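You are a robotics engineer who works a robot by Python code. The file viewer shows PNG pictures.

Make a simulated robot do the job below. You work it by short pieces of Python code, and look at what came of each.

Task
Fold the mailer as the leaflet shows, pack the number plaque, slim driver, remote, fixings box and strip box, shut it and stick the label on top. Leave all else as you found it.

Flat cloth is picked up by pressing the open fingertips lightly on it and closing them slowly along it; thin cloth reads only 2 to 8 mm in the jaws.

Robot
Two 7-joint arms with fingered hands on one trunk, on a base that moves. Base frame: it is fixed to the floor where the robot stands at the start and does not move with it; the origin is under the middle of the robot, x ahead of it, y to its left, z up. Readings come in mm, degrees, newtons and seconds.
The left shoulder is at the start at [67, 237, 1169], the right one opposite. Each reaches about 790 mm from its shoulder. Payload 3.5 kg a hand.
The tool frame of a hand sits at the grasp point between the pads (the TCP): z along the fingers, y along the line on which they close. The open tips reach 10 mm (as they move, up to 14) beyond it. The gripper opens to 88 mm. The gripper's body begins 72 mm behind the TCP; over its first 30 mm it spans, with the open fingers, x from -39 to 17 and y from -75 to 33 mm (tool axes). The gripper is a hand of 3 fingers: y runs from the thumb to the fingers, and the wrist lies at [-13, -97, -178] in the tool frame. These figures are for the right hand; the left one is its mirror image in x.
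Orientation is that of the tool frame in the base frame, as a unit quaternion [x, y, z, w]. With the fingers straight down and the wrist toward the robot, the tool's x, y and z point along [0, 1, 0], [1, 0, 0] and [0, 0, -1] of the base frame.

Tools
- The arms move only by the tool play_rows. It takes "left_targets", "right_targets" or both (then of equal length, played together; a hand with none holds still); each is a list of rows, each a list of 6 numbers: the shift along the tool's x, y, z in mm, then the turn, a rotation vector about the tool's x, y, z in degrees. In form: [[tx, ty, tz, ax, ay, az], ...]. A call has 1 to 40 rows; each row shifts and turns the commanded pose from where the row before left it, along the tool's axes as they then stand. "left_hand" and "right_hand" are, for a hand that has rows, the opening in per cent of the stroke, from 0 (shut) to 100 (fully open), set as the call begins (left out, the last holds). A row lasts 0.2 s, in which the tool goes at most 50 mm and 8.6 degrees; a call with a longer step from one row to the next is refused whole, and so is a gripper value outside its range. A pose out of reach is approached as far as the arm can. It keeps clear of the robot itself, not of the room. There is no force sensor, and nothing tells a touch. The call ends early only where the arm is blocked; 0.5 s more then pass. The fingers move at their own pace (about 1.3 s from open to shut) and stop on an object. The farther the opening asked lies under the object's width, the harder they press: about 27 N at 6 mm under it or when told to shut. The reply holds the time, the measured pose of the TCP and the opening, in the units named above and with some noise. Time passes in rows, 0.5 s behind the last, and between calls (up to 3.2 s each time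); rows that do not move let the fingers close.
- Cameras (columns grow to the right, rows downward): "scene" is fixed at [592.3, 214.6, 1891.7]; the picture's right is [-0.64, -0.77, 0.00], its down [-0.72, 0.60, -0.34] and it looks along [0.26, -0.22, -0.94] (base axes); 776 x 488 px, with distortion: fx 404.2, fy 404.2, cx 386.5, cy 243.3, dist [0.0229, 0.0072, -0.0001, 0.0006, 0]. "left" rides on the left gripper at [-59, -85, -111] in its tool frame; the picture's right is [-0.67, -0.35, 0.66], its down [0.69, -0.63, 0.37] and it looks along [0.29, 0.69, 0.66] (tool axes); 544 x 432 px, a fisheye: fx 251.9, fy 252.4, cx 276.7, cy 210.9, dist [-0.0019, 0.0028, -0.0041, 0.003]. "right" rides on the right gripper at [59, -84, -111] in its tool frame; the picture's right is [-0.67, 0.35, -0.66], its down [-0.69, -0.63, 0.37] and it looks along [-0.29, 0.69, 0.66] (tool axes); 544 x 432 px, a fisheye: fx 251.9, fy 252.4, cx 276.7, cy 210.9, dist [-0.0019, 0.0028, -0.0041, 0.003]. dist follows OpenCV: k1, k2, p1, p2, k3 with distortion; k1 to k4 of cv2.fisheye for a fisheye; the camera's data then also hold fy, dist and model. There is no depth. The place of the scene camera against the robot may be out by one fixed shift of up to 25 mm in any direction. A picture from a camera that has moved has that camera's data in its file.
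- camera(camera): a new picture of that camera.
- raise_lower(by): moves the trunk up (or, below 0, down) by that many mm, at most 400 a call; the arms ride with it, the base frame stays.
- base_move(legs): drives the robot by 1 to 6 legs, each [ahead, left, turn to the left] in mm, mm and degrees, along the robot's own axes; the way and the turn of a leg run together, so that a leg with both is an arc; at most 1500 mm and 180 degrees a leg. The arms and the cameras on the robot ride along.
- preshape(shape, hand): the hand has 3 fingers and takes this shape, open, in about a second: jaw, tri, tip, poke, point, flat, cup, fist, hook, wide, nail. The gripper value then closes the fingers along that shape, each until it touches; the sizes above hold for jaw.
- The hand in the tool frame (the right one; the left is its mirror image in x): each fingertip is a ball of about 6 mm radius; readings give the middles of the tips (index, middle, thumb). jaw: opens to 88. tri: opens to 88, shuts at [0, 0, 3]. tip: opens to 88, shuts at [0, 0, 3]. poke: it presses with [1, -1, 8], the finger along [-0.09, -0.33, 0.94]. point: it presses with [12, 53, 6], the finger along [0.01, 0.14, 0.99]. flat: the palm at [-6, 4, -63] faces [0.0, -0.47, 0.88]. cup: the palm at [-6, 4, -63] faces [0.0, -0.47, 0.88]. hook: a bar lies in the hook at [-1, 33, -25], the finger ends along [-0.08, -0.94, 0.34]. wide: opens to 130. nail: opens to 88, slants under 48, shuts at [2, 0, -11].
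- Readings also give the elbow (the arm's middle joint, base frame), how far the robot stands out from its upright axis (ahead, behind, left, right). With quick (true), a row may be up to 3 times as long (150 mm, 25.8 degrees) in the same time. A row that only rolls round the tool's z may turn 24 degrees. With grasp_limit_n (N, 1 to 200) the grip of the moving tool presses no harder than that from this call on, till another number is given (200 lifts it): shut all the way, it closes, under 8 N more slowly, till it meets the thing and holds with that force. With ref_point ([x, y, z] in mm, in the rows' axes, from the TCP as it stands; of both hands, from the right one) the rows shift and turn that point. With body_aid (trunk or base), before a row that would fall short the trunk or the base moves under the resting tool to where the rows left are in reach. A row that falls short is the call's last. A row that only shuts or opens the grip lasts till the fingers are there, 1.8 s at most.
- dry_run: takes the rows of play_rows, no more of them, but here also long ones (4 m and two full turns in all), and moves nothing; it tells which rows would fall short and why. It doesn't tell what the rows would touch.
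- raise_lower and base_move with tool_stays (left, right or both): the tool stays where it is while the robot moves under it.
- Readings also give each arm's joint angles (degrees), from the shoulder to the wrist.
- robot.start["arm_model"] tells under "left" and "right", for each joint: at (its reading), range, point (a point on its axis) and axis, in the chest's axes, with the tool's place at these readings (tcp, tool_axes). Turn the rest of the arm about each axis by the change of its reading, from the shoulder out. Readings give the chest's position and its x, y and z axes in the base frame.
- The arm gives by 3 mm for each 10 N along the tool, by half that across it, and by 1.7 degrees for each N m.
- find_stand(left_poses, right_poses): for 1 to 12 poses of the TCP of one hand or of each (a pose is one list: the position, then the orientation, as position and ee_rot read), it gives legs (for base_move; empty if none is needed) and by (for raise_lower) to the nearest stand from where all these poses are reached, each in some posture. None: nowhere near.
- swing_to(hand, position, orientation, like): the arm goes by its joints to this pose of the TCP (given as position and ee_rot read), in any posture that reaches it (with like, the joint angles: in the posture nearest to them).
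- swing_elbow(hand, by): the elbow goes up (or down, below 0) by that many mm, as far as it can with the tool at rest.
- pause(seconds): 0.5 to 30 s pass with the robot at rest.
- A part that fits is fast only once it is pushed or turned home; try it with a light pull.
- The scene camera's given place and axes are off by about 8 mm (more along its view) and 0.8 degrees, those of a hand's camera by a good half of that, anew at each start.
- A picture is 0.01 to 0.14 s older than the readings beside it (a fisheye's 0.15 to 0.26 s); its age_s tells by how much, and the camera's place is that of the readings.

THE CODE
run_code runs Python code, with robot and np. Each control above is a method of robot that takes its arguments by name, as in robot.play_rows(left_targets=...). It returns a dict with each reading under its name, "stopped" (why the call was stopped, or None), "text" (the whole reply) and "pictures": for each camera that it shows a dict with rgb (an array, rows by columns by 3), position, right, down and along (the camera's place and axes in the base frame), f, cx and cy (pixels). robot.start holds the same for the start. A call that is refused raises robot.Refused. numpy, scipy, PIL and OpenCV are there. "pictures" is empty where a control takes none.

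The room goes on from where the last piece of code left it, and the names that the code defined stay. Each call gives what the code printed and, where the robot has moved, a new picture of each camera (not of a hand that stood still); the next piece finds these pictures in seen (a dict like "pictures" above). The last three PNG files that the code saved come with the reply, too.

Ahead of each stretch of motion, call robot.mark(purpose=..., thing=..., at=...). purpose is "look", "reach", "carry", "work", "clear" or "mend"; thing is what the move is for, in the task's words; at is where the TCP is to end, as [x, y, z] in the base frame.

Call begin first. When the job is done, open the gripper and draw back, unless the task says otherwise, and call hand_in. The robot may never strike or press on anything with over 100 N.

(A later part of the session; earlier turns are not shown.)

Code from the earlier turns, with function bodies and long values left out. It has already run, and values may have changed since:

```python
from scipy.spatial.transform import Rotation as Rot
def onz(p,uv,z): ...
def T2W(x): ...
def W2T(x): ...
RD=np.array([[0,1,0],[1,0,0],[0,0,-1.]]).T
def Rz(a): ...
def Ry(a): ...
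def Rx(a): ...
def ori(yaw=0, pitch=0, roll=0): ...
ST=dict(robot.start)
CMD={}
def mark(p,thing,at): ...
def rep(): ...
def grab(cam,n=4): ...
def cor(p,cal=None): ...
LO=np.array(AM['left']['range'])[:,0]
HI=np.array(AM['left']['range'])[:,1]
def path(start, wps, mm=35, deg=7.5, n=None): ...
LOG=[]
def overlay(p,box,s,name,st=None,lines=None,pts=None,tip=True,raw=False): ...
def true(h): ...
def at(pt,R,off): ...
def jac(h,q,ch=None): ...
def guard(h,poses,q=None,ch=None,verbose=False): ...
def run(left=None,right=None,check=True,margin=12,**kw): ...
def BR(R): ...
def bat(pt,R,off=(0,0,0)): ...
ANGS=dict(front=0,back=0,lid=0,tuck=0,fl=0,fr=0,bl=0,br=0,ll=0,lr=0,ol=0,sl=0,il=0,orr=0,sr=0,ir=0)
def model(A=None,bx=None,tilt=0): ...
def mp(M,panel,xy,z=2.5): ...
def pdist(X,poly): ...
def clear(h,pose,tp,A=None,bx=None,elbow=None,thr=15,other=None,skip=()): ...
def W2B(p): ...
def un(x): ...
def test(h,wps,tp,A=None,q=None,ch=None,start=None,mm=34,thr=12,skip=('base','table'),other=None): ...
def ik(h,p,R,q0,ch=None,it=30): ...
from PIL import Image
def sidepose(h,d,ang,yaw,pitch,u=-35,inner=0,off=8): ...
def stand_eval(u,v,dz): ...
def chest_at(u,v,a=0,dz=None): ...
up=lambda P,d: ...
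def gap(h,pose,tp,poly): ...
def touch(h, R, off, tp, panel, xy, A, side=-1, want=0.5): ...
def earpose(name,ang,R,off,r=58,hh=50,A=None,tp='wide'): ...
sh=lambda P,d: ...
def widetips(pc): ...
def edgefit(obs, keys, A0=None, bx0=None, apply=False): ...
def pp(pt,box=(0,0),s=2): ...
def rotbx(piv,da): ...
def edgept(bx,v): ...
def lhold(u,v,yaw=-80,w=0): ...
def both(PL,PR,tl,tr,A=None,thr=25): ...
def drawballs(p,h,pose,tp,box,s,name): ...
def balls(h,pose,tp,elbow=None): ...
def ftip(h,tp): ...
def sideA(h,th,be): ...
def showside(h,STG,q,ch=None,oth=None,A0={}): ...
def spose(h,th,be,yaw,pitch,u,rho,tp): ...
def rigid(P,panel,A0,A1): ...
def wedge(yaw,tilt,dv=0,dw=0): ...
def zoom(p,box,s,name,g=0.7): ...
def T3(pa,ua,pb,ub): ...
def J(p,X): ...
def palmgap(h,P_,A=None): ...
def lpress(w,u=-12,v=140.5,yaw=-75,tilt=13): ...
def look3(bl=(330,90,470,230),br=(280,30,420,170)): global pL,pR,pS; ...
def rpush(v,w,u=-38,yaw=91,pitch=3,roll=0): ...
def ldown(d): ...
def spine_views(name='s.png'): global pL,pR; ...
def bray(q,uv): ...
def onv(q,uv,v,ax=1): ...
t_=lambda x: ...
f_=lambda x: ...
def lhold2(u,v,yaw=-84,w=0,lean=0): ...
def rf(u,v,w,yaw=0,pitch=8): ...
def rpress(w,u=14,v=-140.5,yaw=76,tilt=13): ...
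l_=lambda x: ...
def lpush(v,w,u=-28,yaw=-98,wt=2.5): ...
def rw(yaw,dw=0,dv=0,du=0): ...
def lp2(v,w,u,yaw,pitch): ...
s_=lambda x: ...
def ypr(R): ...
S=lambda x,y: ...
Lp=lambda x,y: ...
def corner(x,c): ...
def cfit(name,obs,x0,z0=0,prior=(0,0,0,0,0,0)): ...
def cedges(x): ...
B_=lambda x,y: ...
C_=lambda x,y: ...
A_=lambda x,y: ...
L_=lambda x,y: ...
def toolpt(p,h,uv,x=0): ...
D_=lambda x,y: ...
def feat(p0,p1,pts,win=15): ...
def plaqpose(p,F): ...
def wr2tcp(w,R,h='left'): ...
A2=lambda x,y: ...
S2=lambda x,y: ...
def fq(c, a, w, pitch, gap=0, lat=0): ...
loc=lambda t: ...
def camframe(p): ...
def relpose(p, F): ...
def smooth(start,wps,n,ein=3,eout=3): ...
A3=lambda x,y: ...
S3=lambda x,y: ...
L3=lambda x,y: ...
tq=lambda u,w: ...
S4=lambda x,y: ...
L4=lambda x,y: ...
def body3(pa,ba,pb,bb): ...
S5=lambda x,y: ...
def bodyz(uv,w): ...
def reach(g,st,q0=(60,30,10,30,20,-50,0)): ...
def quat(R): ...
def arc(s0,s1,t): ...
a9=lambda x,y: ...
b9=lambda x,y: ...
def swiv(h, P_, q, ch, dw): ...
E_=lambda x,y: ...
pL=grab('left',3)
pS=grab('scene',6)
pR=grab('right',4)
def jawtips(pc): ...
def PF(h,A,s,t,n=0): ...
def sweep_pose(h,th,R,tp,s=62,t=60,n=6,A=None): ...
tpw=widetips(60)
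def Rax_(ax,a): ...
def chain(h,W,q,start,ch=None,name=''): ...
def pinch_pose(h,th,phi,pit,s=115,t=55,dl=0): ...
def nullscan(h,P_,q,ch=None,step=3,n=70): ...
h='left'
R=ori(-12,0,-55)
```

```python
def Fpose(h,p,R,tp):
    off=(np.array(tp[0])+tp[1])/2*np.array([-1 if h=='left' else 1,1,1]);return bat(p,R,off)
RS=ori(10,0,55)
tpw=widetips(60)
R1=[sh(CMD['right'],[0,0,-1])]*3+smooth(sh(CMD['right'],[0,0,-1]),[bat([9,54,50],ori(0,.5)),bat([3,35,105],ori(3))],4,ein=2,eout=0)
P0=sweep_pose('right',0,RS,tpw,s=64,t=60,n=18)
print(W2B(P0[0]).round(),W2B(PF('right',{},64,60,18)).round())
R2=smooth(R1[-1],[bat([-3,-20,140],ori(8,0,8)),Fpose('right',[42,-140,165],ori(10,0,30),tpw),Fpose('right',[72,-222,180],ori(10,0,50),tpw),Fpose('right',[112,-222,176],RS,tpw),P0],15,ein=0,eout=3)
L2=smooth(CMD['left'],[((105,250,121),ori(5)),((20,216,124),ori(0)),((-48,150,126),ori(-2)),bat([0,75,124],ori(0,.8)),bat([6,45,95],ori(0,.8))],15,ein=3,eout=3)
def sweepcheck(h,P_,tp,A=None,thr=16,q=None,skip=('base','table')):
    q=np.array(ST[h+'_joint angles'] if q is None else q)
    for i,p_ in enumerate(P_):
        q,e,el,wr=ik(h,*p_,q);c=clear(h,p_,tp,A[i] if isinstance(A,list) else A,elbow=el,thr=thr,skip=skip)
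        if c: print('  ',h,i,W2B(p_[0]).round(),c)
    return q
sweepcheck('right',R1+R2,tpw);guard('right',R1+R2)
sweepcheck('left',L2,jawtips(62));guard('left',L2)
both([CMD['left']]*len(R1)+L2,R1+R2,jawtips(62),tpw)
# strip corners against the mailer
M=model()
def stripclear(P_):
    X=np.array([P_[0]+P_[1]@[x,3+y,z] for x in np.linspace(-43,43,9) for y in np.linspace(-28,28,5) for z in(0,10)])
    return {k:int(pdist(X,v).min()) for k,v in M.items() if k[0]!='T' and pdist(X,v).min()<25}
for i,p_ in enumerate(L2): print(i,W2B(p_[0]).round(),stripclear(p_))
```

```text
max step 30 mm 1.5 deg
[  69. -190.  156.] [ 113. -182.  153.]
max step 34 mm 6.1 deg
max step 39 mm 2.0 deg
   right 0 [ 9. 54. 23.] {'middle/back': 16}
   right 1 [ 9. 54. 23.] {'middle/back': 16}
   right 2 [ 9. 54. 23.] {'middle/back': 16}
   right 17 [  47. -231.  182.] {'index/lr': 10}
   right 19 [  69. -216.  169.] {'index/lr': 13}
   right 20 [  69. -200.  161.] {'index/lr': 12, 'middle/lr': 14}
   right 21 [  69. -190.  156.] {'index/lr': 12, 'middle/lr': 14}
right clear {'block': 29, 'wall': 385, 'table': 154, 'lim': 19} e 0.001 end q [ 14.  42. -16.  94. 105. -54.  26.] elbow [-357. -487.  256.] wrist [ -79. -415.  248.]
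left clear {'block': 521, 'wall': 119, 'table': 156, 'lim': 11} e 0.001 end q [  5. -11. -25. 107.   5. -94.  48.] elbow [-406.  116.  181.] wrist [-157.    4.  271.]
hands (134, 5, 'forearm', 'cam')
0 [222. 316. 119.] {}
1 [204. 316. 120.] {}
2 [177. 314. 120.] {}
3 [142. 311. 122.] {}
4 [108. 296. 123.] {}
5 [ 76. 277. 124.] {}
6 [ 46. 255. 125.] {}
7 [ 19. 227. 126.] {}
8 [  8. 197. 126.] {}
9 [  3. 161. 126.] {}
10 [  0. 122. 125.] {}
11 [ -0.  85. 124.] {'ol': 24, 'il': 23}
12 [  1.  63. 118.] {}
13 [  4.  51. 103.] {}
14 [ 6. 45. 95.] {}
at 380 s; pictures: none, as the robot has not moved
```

```python
mark('clear','fixings box',R1[-1][0])
run(right=R1,rh=60,grasp_limit_n=200,check=False,quiet=True)
R2=smooth(R1[-1],[bat([-3,-20,140],ori(8,0,8)),Fpose('right',[42,-140,165],ori(10,0,30),tpw),Fpose('right',[68,-229,181],ori(10,0,50),tpw),Fpose('right',[113,-227,178],RS,tpw),P0],15,ein=0,eout=3)
mark('carry','strip box',L2[-1][0])
run(left=L2,right=R2)
look3()
```

```text
max step 35 mm 6.0 deg
left clear {'block': 521, 'wall': 119, 'table': 156, 'lim': 11} e 0.001 end q [  5. -11. -25. 107.   6. -94.  48.] elbow [-406.  116.  181.] wrist [-157.    4.  271.]
right clear {'block': 27, 'wall': 446, 'table': 154, 'lim': 19} e 0.001 end q [ 13.  42. -16.  94. 105. -54.  26.] elbow [-358. -486.  255.] wrist [ -79. -415.  248.]
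dry 15 rows ok
t 386.2 stopped None base [-466.2  -56.7    0.1] chest z 1253.9
left [-57.7 -12.1  95.8]  err [0.1 0.2 0.8] rot [0.1 0.1 0.3] w 56.2 jaw elbow [-332.  219.  193.] q [  19.   12.  -42.  109.   26. -104.   80.]
    tips [[-5.3, 34.8, 5.3], [9.3, 33.2, 2.8], [-0.1, -30.0, 1.8]] -> [[-23.0, -18.6, 90.9], [-24.2, -3.9, 93.4], [-87.6, -11.2, 93.6]]
right [  -3.2 -250.1  155.7]  err [ 1.  -0.1 -0.2] rot [0.  0.2 0. ] w 78.2 wide elbow [-360. -491.  258.] q [ 14.  42. -16.  95. 104. -54.  27.]
    tips [[5.0, 45.1, 4.2], [-9.8, 45.6, 3.5], [1.3, -45.5, 3.1]] -> [[40.6, -237.7, 157.2], [42.3, -246.6, 145.5], [-48.8, -253.0, 155.1]]
left [[41.0, 40.0, 90.9], [39.3, 54.6, 93.4], [-23.9, 44.9, 93.6]]
right [[112.9, -176.5, 157.2], [115.0, -185.3, 145.5], [24.2, -195.2, 155.1]]
at 386 s; pictures: scene, right, left, s.png, l.png, r.png
```

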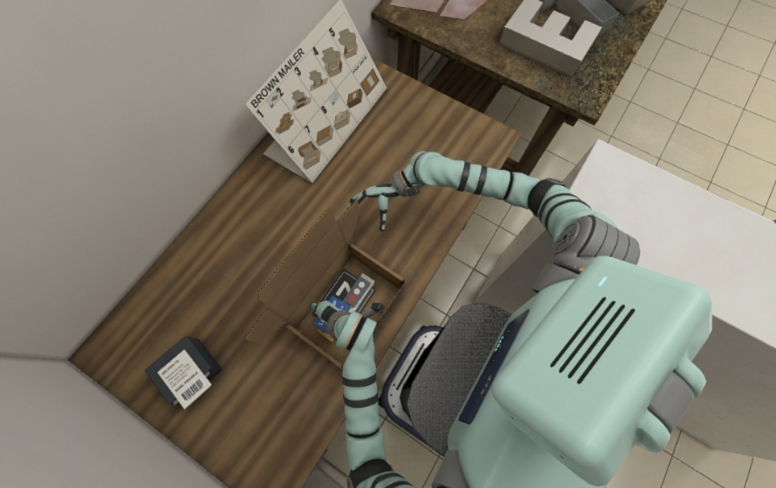

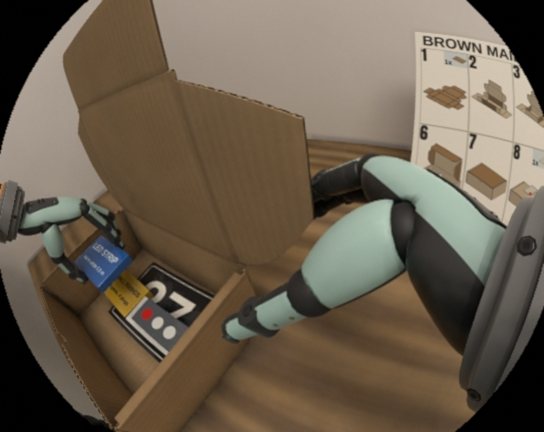

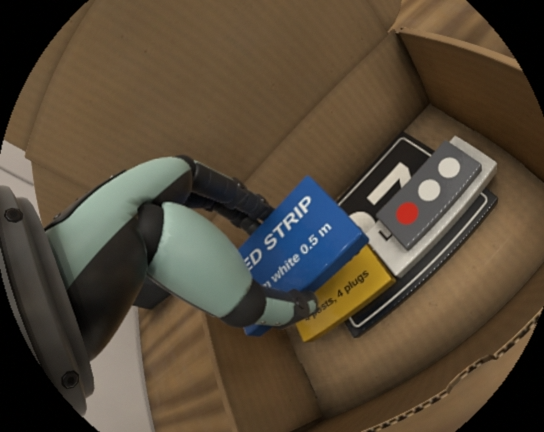

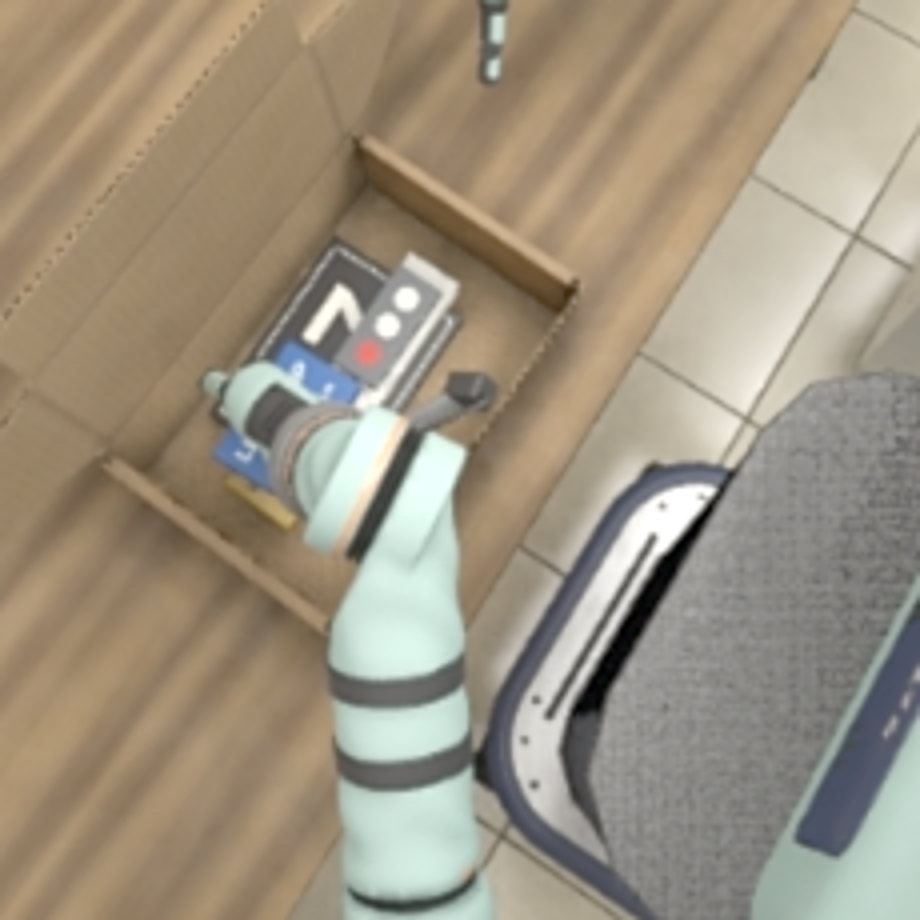

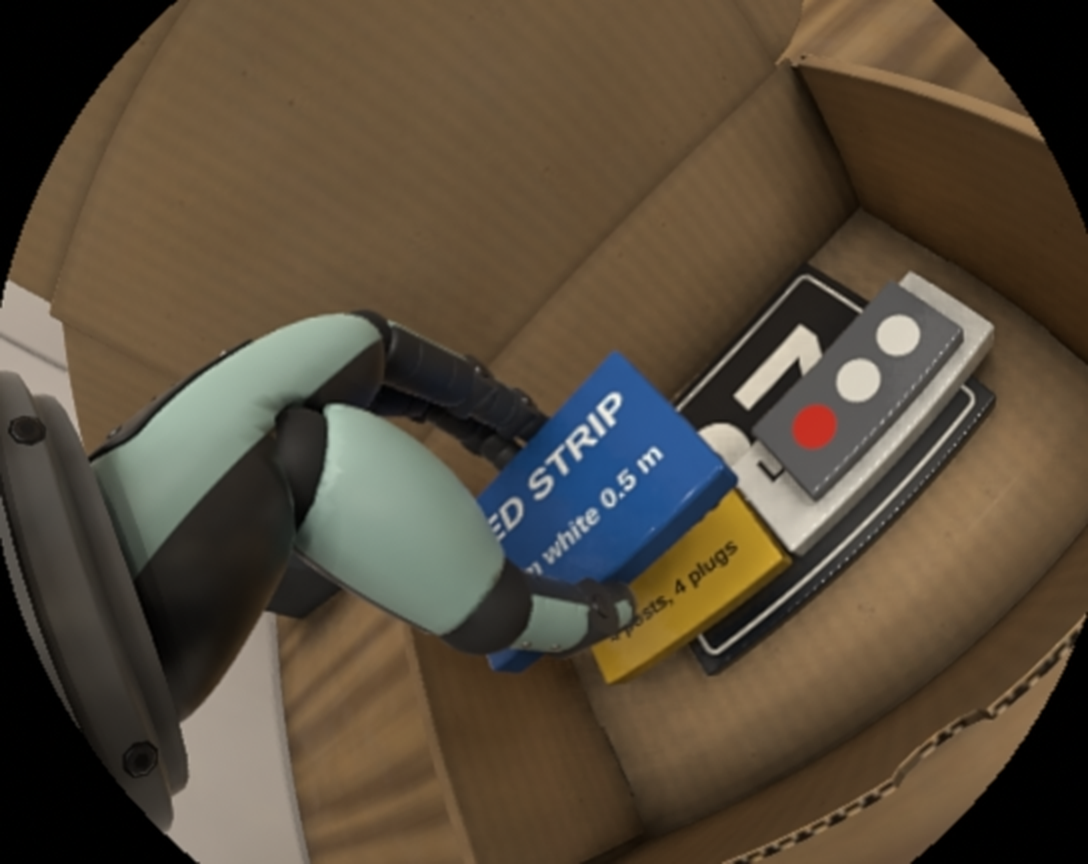

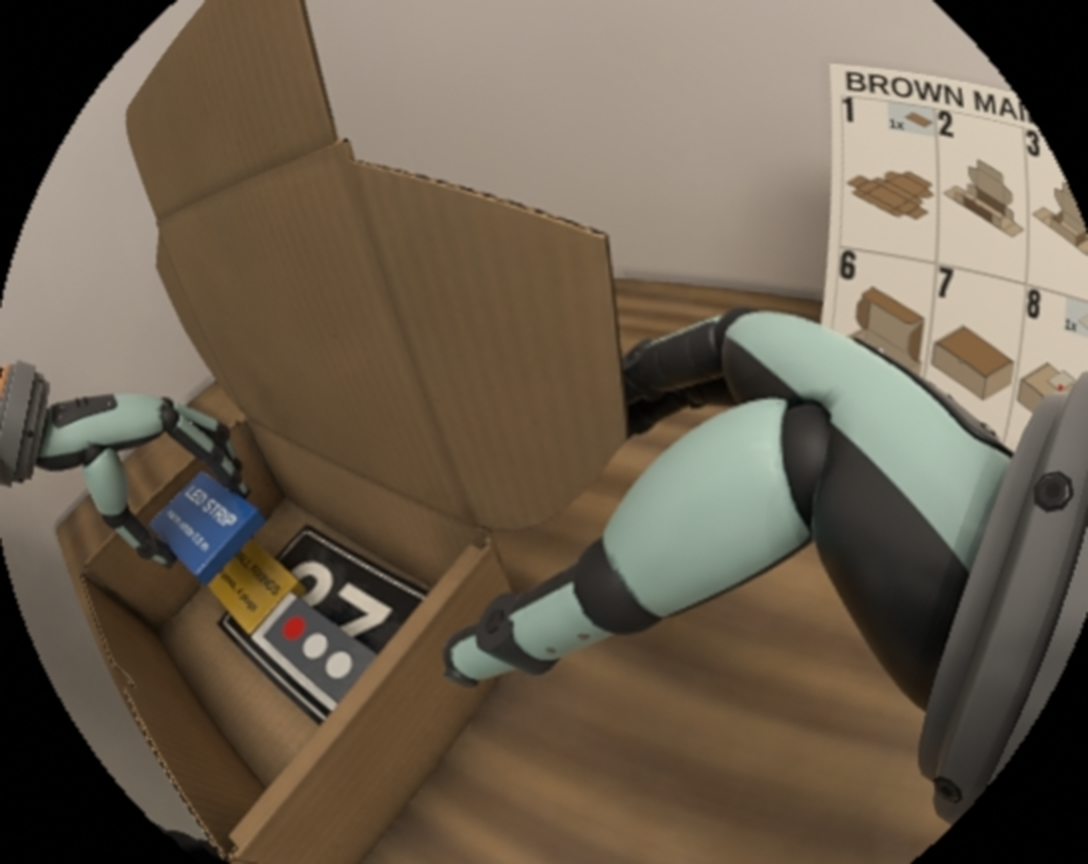

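```python
zoom(pL,(280,160,460,350),5,'l.png');zoom(pR,(70,225,200,365),7,'r.png')
```

```text
at 386 s; pictures: l.png, r.png
```

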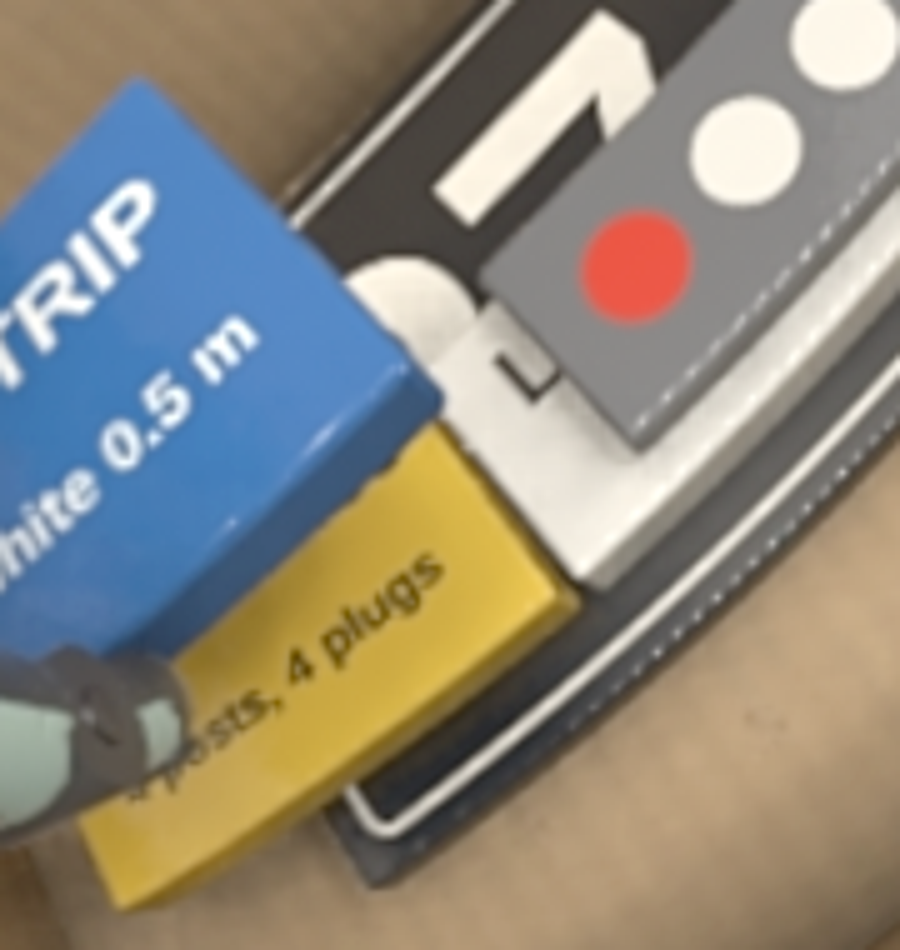

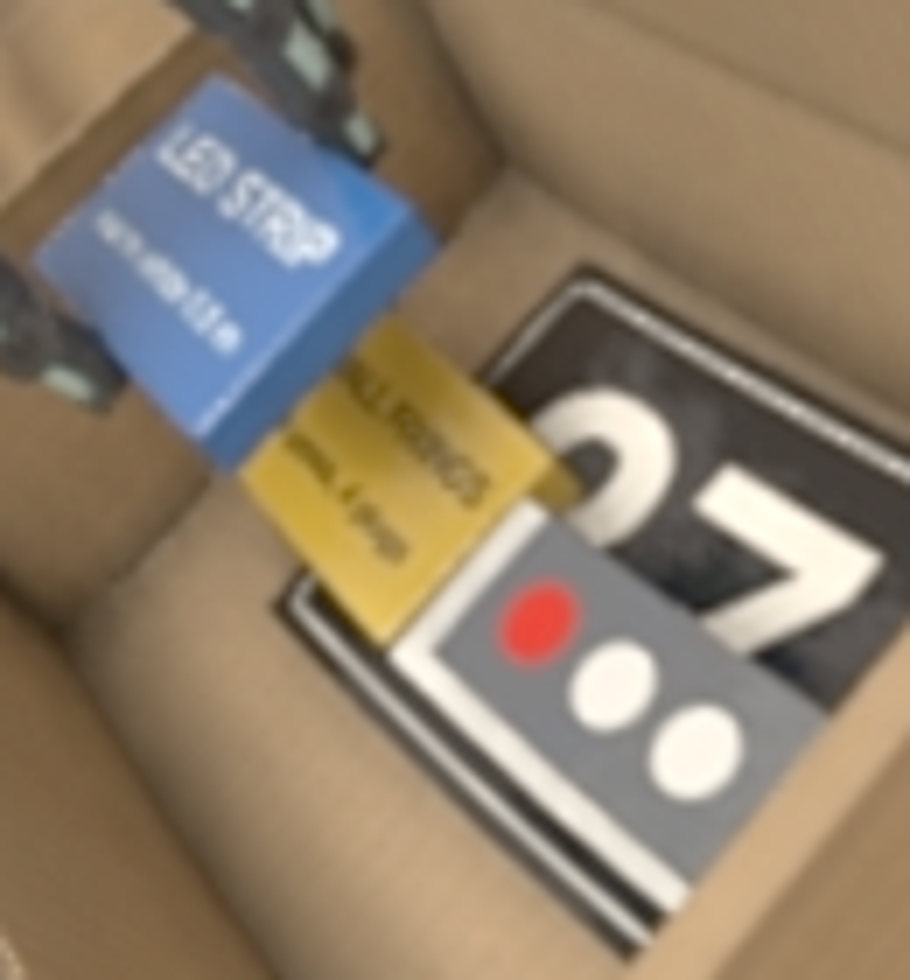

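```python
a=lambda x,y:pp((x,y),(280,160),5);b=lambda x,y:pp((x,y),(70,225),7)
for n,l,r in(('fix near-right top',(566,590),(384,646)),('fix near-left top',(118,908),(241,476)),('driver near-left top',(580,578),(390,655)),('red',(636,267),(540,623)),('remote corner',(636,440),(432,650)),('strip top near-right',(416,366),(200,440)),('strip bot near-right',(444,403),(228,476)),('strip top far-right',(137,75),(410,204)),('plaque line corner',(385,832),(297,603))):
    X,e=T3(pL,a(*l),pR,b(*r));print(n,W2B(X).round(1),e)
print(W2B(true('left')[0]))
M=model()
overlay(pR,(0,0,544,432),2,'r.png',lines=[M[k] for k in('lid','lr','ll','tuck','front','orr','ol','ir','il')])
overlay(pL,(0,0,544,432),2,'l.png',lines=[M[k] for k in('lid','lr','ll','tuck','front','orr','ol','ir','il')])
```

```text
fix near-right top [-20.8  12.   27.2] [0.9, 0.9]
fix near-left top [-18.4 101.6  16.7] [1.9, 1.9]
driver near-left top [-21.    9.4  27. ] [0.7, 0.7]
red [  3.8 -24.   36. ] [0.6, 0.6]
remote corner [-14.1  -8.3  35.8] [1.1, 1.1]
strip top near-right [-16.    2.   93.9] [0.7, 0.7]
strip bot near-right [-16.6   2.9  84.9] [0.3, 0.3]
strip top far-right [38.5  5.6 94.4] [0.9, 0.9]
plaque line corner [-29.7  56.8  13.8] [0.7, 0.7]
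[ 5.95393725 45.0077069  94.72740574]
at 386 s; pictures: r.png, l.png
```

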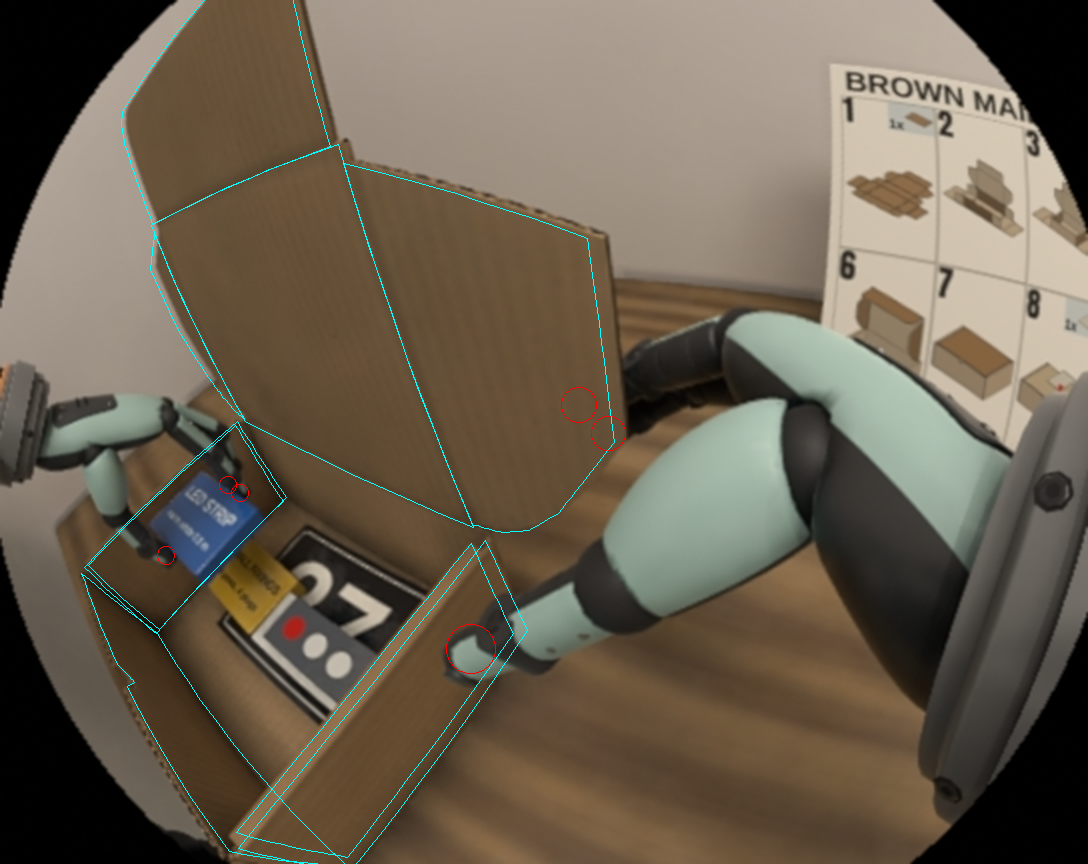

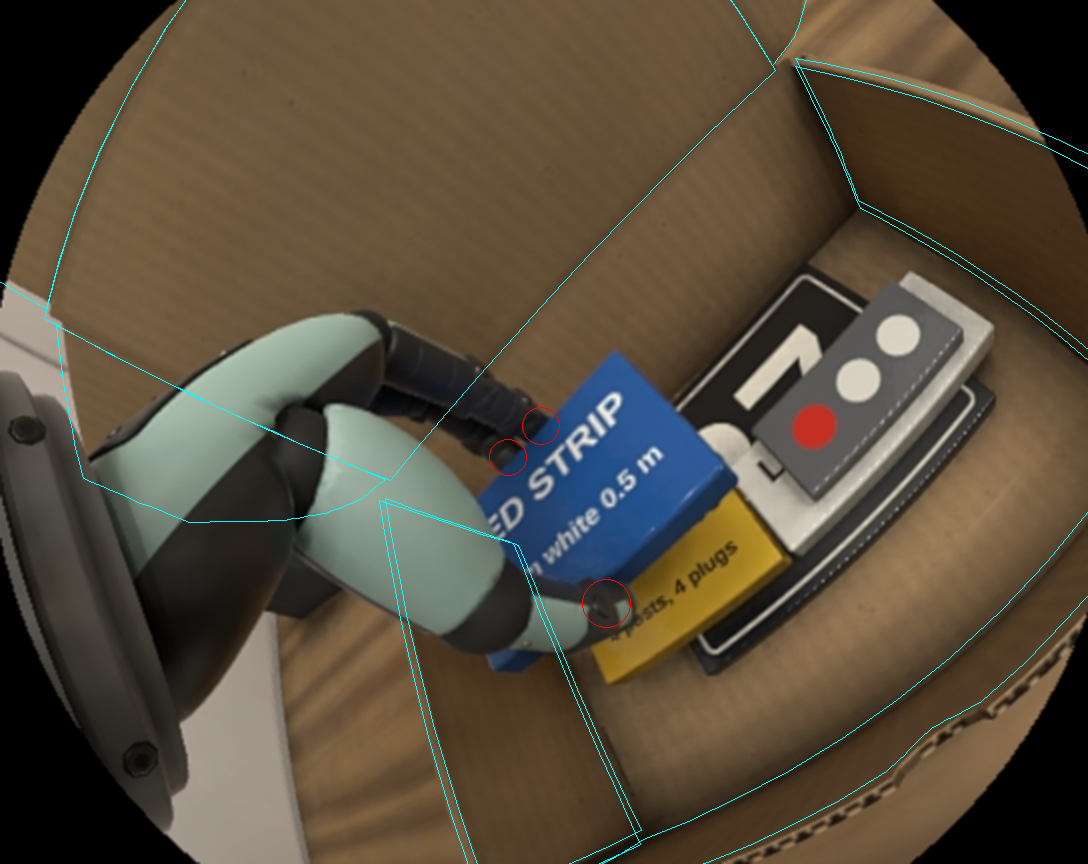

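```python
PL=bat([3,42,36.8],ori(0,.8))
for yaw,pit,u in((0,0,-56),(-15,-4,-56),(-25,-5,-58)):
    print(yaw,pit,clear('left',bat([u,0,4],ori(yaw,pit)),'shut',thr=25,skip=('base','table')))
mark('carry','strip box',PL[0])
run(left=smooth(CMD['left'],[PL],5,ein=1,eout=3),check=False)
p=grab('left',6);Image.fromarray(p['rgb']).resize((1088,864),Image.LANCZOS).save('l.png')
p=grab('right',6);zoom(p,(70,225,200,365),7,'r.png')
```

```text
0 0 {'palm/front': 3, 'flange/front': 19, 'thumb/front': 1, 'thumbbase/front': 3}
-15 -4 {'palm/front': 10, 'flange/front': 18, 'thumb/front': 5, 'thumbbase/front': 7}
-25 -5 {'palm/front': 12, 'index/front': 23, 'flange/front': 18, 'thumb/front': 5, 'thumbbase/front': 7}
max step 19 mm 0.0 deg
t 387.6 stopped None base [-466.2  -56.7    0.1] chest z 1253.6
left [-61.9 -15.4  39.6]  err [-1.  -0.3  2.8] rot [0.1 0.1 0.3] w 56.2 jaw elbow [-332.  232.  196.] q [ 19.  14. -48. 101.  19. -92.  82.]
    tips [[-5.3, 34.8, 5.3], [9.3, 33.2, 2.8], [-0.1, -30.0, 1.8]] -> [[-27.3, -21.9, 34.7], [-28.4, -7.3, 37.2], [-91.9, -14.5, 37.4]]
right [  -3.3 -250.   155.8]  err [ 0.9 -0.1 -0.1] rot [0.  0.2 0. ] w 78.2 wide elbow [-360. -491.  258.] q [ 14.  42. -16.  95. 104. -54.  27.]
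    tips [[5.0, 45.1, 4.2], [-9.8, 45.6, 3.5], [1.3, -45.5, 3.1]] -> [[40.5, -237.6, 157.3], [42.2, -246.5, 145.6], [-48.9, -253.0, 155.2]]
at 388 s; pictures: scene, left, l.png, r.png
```

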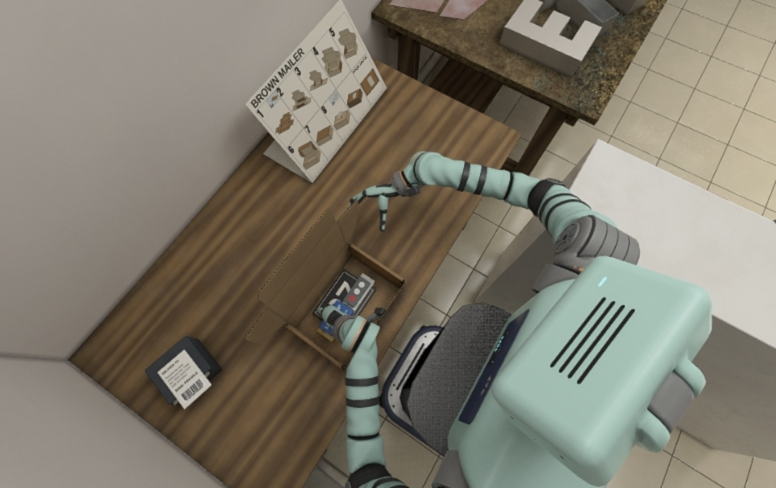

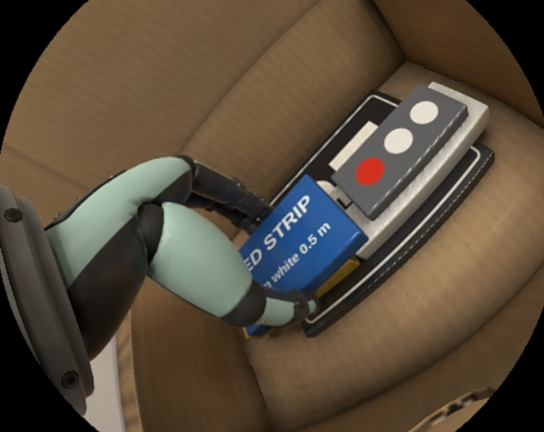

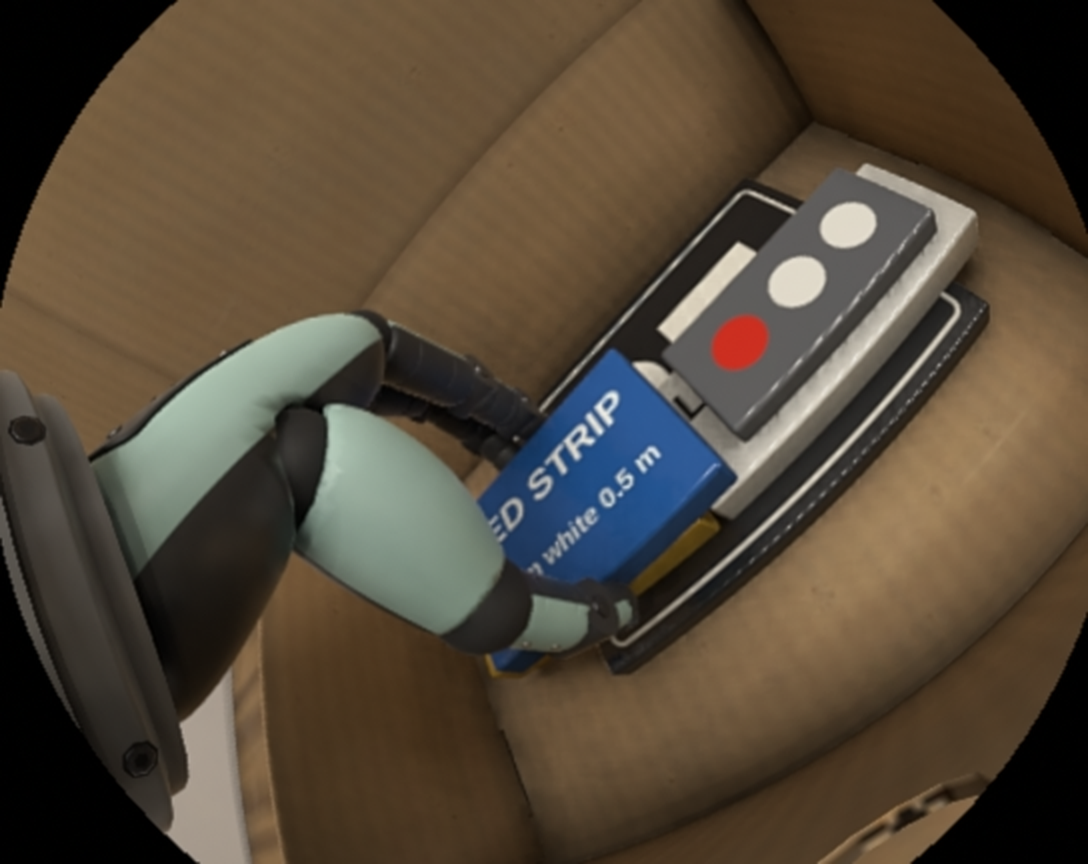

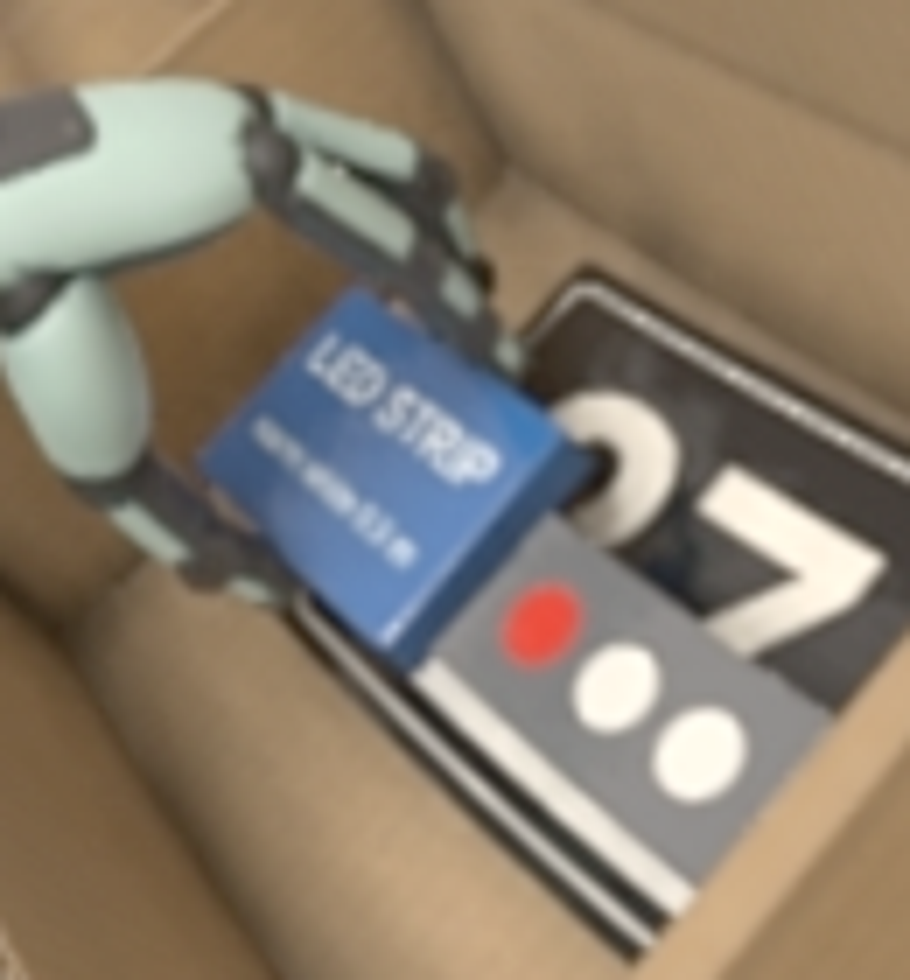

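```python
pl=grab('left',6);print(W2B(true('left')[0]))
z14=T2W([0,0,13.8])[2] if np.ndim(T2W([0,0,13.8]))==1 else T2W([0,0,13.8])[0][2]
for xy in((618,672),(800,532),(989,310)):
    print(W2B(np.ravel(W2T(onz(cor(pl),[Lp(*xy)],z14)))).round(1))
for yaw,pit,u in((-25,-9,-57),(-20,-10,-58)):
    print(yaw,pit,clear('left',bat([u,0,6],ori(yaw,pit)),'shut',thr=25,skip=('base','table')))
PIN=bat([-58,0,13],ori(-22,-9))
La=[sh(CMD['left'],[0,0,-1])]*2+smooth(sh(CMD['left'],[0,0,-1]),[bat([2,40,62],ori(-3,0))],2,ein=1,eout=0)
Lb=smooth(La[-1],[bat([-12,28,72],ori(-10,-3)),bat([-42,10,66],ori(-20,-8)),bat([-57,0,42],ori(-22,-9)),sh(PIN,[0,0,0])],8,ein=0,eout=2)
sweepcheck('left',La,jawtips(80))
for i,p_ in enumerate(Lb):
    pc=max(0,80-15.4*(i+1)+8);print(i,W2B(p_[0]).round(),int(pc),clear('left',p_,jawtips(pc),thr=14,skip=('base','table')))
guard('left',La+Lb)
```

```text
[ 3.24035392 41.30818456 37.52740574]
[-35.6  60.2  13.8]
[-35.4  -4.   13.8]
[-31.4 -82.5  13.8]
-25 -9 {'palm/front': 19, 'index/front': 24, 'flange/front': 23, 'thumb/front': 9, 'thumbbase/front': 12}
-20 -10 {'palm/front': 19, 'index/front': 23, 'flange/front': 24, 'thumb/front': 8, 'thumbbase/front': 12}
max step 18 mm 2.1 deg
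max step 20 mm 4.8 deg
0 [-6. 32. 70.] 72 {}
1 [-17.  25.  72.] 57 {}
2 [-30.  17.  70.] 41 {}
3 [-43.   9.  66.] 26 {}
4 [-54.   2.  51.] 11 {'thumb/front': 12}
5 [-58.  -0.  33.] 0 {'thumb/front': 10}
6 [-58.  -0.  20.] 0 {'thumb/front': 8, 'thumbbase/front': 12}
7 [-58.   0.  13.] 0 {'thumb/front': 8, 'thumbbase/front': 11}
left clear {'block': 642, 'wall': 132, 'table': 158, 'lim': 37} e 0.001 end q [ 21.  15. -54.  99.  32. -88.  65.] elbow [-327.  231.  198.] wrist [-180.  -15.  204.]
at 388 s; pictures: none, as the robot has not moved
```

```python
mark('clear','strip box',La[-1][0])
run(left=La,lh=82,grasp_limit_n=200,check=False,quiet=True)
mark('reach','mailer',sh(PIN,[0,0,-9])[0])
run(left=Lb+[sh(PIN,[0,0,-5]),sh(PIN,[0,0,-10])],lh=0,check=False)
print('true',W2B(true('left')[0]).round(1),'cmd',W2B(CMD['left'][0]).round(1))
look3()
```

```text
!! clock: 391.0
left_position: [782.4, 155.9, 825.3]
left_ee_rot: [0.743, 0.668, -0.03, -0.026]
left_gripper_width: 44.1
left_shape: jaw
left_fingertips: [[-4.9, 23.2, 2.1], [9.3, 26.8, 2.8], [-0.5, -29.7, 2.7]]
left_joint angles: [19.4, 15.6, -52.5, 106.6, 30.7, -91.1, 65.1]
left_elbow: [486.8, 368.1, 974.2]
right_position: [951.9, 8.3, 934.3]
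right_ee_rot: [0.471, 0.751, 0.243, -0.394]
right_gripper_width: 78.2
right_shape: wide
right_fingertips: [[5.0, 45.1, 4.2], [-9.8, 45.6, 3.5], [1.3, -45.5, 3.1]]
right_joint angles: [13.5, 42.1, -15.9, 94.9, 104.3, -54.2, 26.9]
right_elbow: [685.4, -329.2, 1035.4]
left joints allow a turn about the tool's z of: [290.0, -40.0]
trunk travel left (down, up): [-330.0, 125.0]
robot x, y, heading: [449.7, 50.2, 18.2]
stands out: [532.0, 264.0, 355.0, 509.0]
chest position: [436.4, 42.5, 1254.2]
chest axes: [[0.9499, 0.309, -0.0466], [-0.3093, 0.951, 0.002], [0.0449, 0.0125, 0.9989]]
stopped in row 8 (left hand): the arm was blocked; the commanded pose is now the measured one
t 391.0 stopped stopped in row 8 (left hand): the arm was blocked; the commanded pose is now the measured one base [-465.8  -56.8    0.1] chest z 1254.2
left [-116.8  -59.4   46.4]  err [ 6.7 -4.6 43.4] rot [-2.3 -3.9  0.1] w 44.1 jaw elbow [-332.  234.  195.] q [ 19.  16. -52. 107.  31. -91.  65.]
    tips [[-4.9, 23.2, 2.1], [9.3, 26.8, 2.8], [-0.5, -29.7, 2.7]] -> [[-97.8, -73.3, 42.5], [-88.8, -61.8, 41.4], [-144.2, -47.7, 46.0]]
right [  -1.3 -252.3  155.4]  err [ 2.9 -2.3 -0.5] rot [0.1 0.4 0.1] w 78.2 wide elbow [-359. -491.  256.] q [ 14.  42. -16.  95. 104. -54.  27.]
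    tips [[5.0, 45.1, 4.2], [-9.8, 45.6, 3.5], [1.3, -45.5, 3.1]] -> [[42.5, -239.8, 156.8], [44.1, -248.7, 145.0], [-46.9, -255.3, 154.9]]
Traceback (most recent call last):
  File "code302", line 4, in <module>
    run(left=Lb+[sh(PIN,[0,0,-5]),sh(PIN,[0,0,-10])],lh=0,check=False)
    ~~~^^^^^^^^^^^^^^^^^^^^^^^^^^^^^^^^^^^^^^^^^^^^^^^^^^^^^^^^^^^^^^^
  File "code26", line 57, in run
    if r['stopped'] or 'short' in r['text']: true_sync();raise RuntimeError('stopped')
                                                         ^^^^^^^^^^^^^^^^^^^^^^^^^^^^^
RuntimeError: stopped
at 391 s; pictures: scene, left
```

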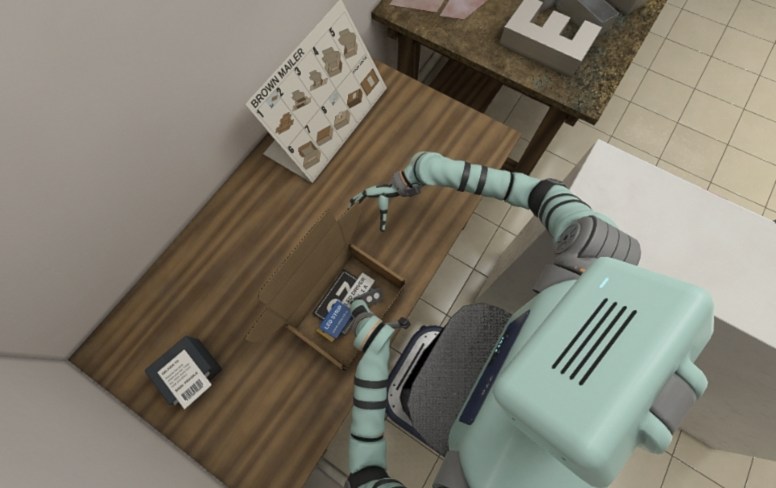

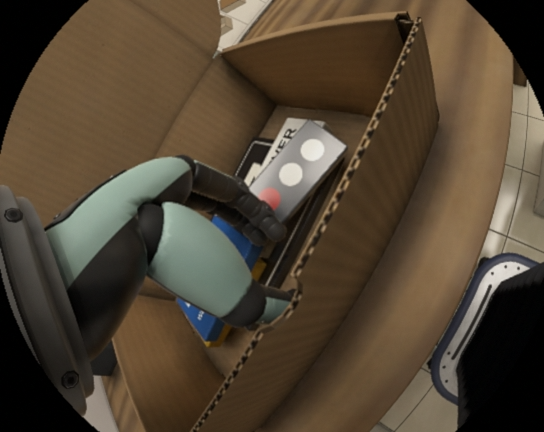

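```python
rep();print('true',W2B(true('left')[0]).round(1));print(LOG[-2]['left_gripper_width'],LOG[-2]['clock'])
look3()
zoom(pL,(150,90,370,360),4,'l.png');zoom(pR,(10,190,230,400),4.5,'r.png');zoom(pS,(290,230,420,380),6.5,'s.png')
```

```text
t 391.0 stopped stopped in row 8 (left hand): the arm was blocked; the commanded pose is now the measured one base [-465.8  -56.8    0.1] chest z 1254.2
left [-116.8  -59.4   46.4]  err [0.6 0.1 0.4] rot [0. 0. 0.] w 44.1 jaw elbow [-332.  234.  195.] q [ 19.  16. -52. 107.  31. -91.  65.]
    tips [[-4.9, 23.2, 2.1], [9.3, 26.8, 2.8], [-0.5, -29.7, 2.7]] -> [[-97.8, -73.3, 42.5], [-88.8, -61.8, 41.4], [-144.2, -47.7, 46.0]]
right [  -1.3 -252.3  155.4]  err [ 2.3 -1.7 -0.4] rot [0. 0. 0.] w 78.2 wide elbow [-359. -491.  256.] q [ 14.  42. -16.  95. 104. -54.  27.]
    tips [[5.0, 45.1, 4.2], [-9.8, 45.6, 3.5], [1.3, -45.5, 3.1]] -> [[42.5, -239.8, 156.8], [44.1, -248.7, 145.0], [-46.9, -255.3, 154.9]]
true [-50.3  -3.5  44.4]
75.1 388.9
left [[-31.7, -17.5, 42.5], [-23.1, -5.7, 41.4], [-79.0, 6.3, 46.0]]
right [[114.9, -178.5, 156.8], [116.9, -187.3, 145.0], [26.2, -197.4, 154.9]]
at 392 s; pictures: l.png, r.png, s.png
```

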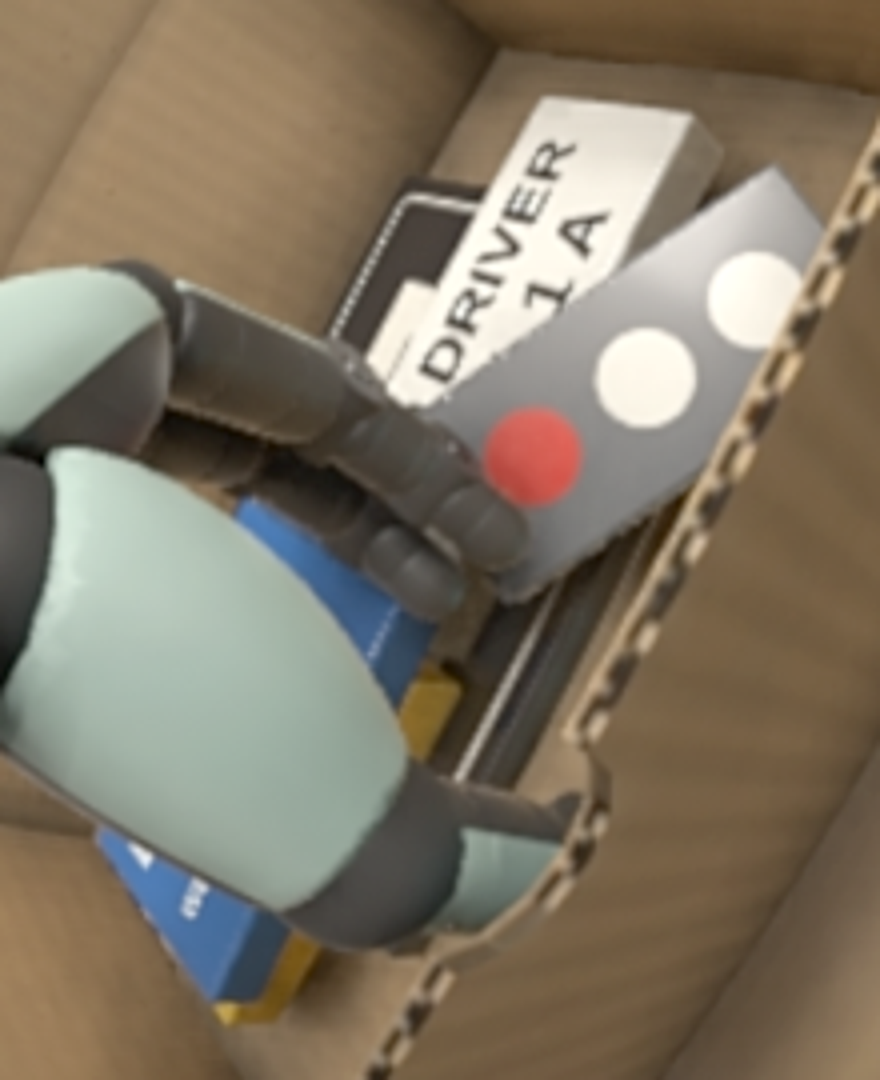

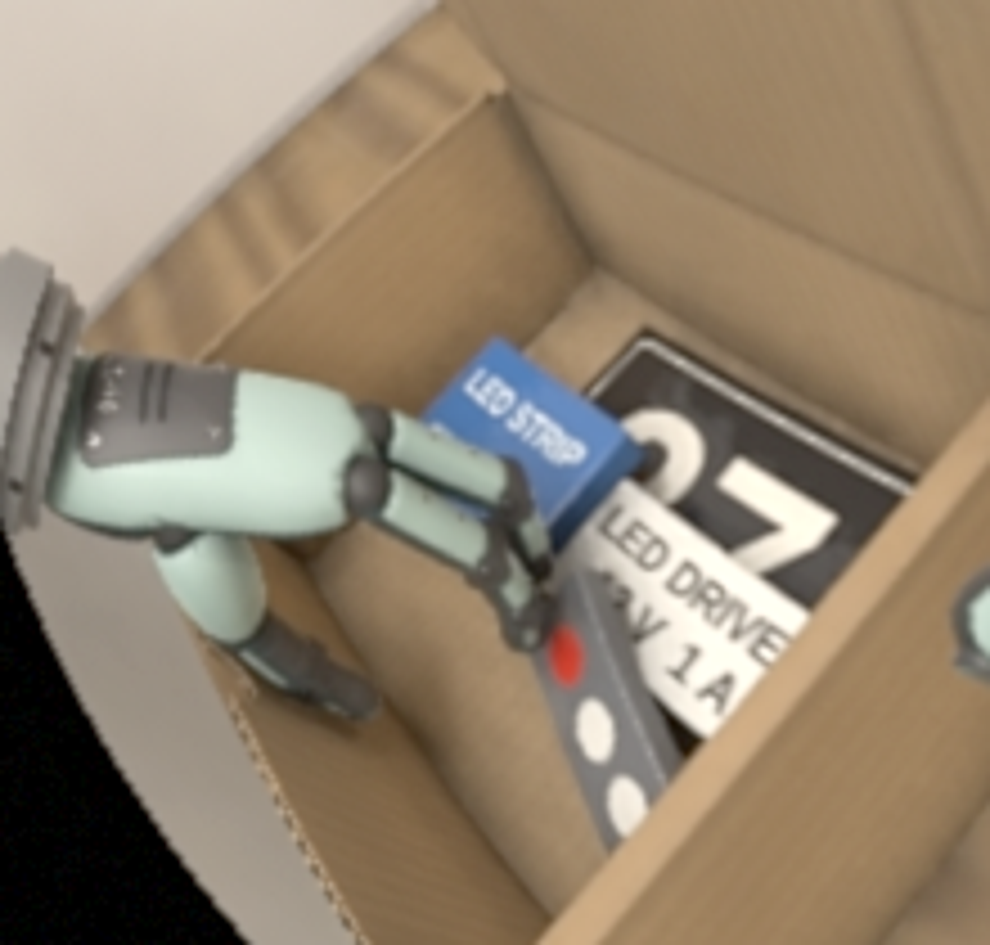

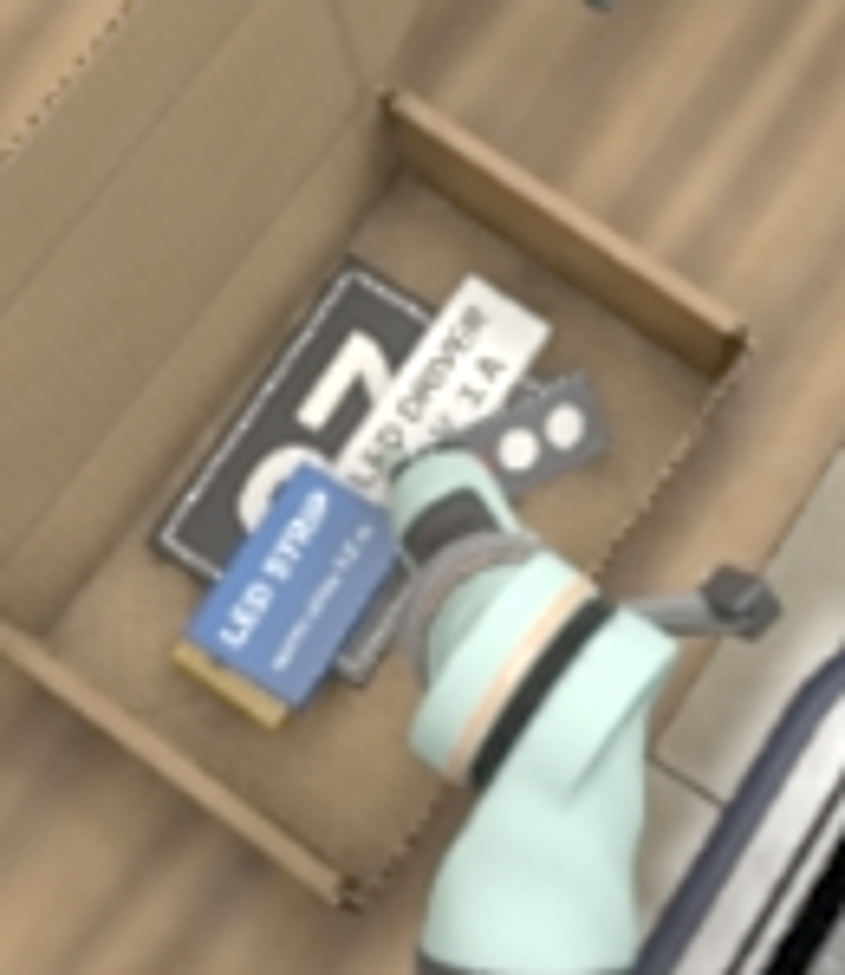

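```python
c=CMD['left'];W1=bat([-44,2,74],ori(-22,-9));W2=bat([-50,28,70],ori(-22,-9))
mark('mend','mailer',W2[0])
run(left=path(c,[W1],mm=12),lh=54,check=False,quiet=True)
run(left=path(W1,[W2],n=4)+[W2]*2,lh=0,check=False)
look3()
zoom(pR,(10,190,230,400),4.5,'r.png');zoom(pS,(290,230,420,380),6.5,'s.png')
```

```text
t 394.4 stopped None base [-466.2  -56.7    0.1] chest z 1255.3
left [-115.3  -24.6   68.4]  err [-0.9  2.5 -1.6] rot [0.4 0.6 0. ] w 7.5 jaw elbow [-330.  249.  200.] q [  20.   18.  -47.  111.   42. -102.   64.]
    tips [[-4.9, 7.9, 4.0], [9.3, 7.8, 2.3], [-0.1, -11.6, 3.0]] -> [[-110.8, -31.9, 63.1], [-104.8, -19.1, 64.8], [-126.2, -19.8, 67.4]]
right [  -4.6 -250.6  156.3]  err [-0.9 -0.   0.5] rot [-0.1 -0.2 -0. ] w 78.2 wide elbow [-357. -489.  254.] q [ 13.  42. -16.  95. 104. -54.  27.]
    tips [[5.0, 45.1, 4.2], [-9.8, 45.6, 3.5], [1.3, -45.5, 3.1]] -> [[39.2, -238.1, 157.8], [41.0, -247.1, 146.1], [-50.1, -253.6, 155.7]]
left [[-46.2, 23.3, 63.1], [-40.7, 36.4, 64.8], [-62.1, 34.9, 67.4]]
right [[111.6, -177.0, 157.8], [113.7, -185.8, 146.1], [22.9, -195.8, 155.7]]
at 394 s; pictures: scene, left, l.png, r.png, s.png
```

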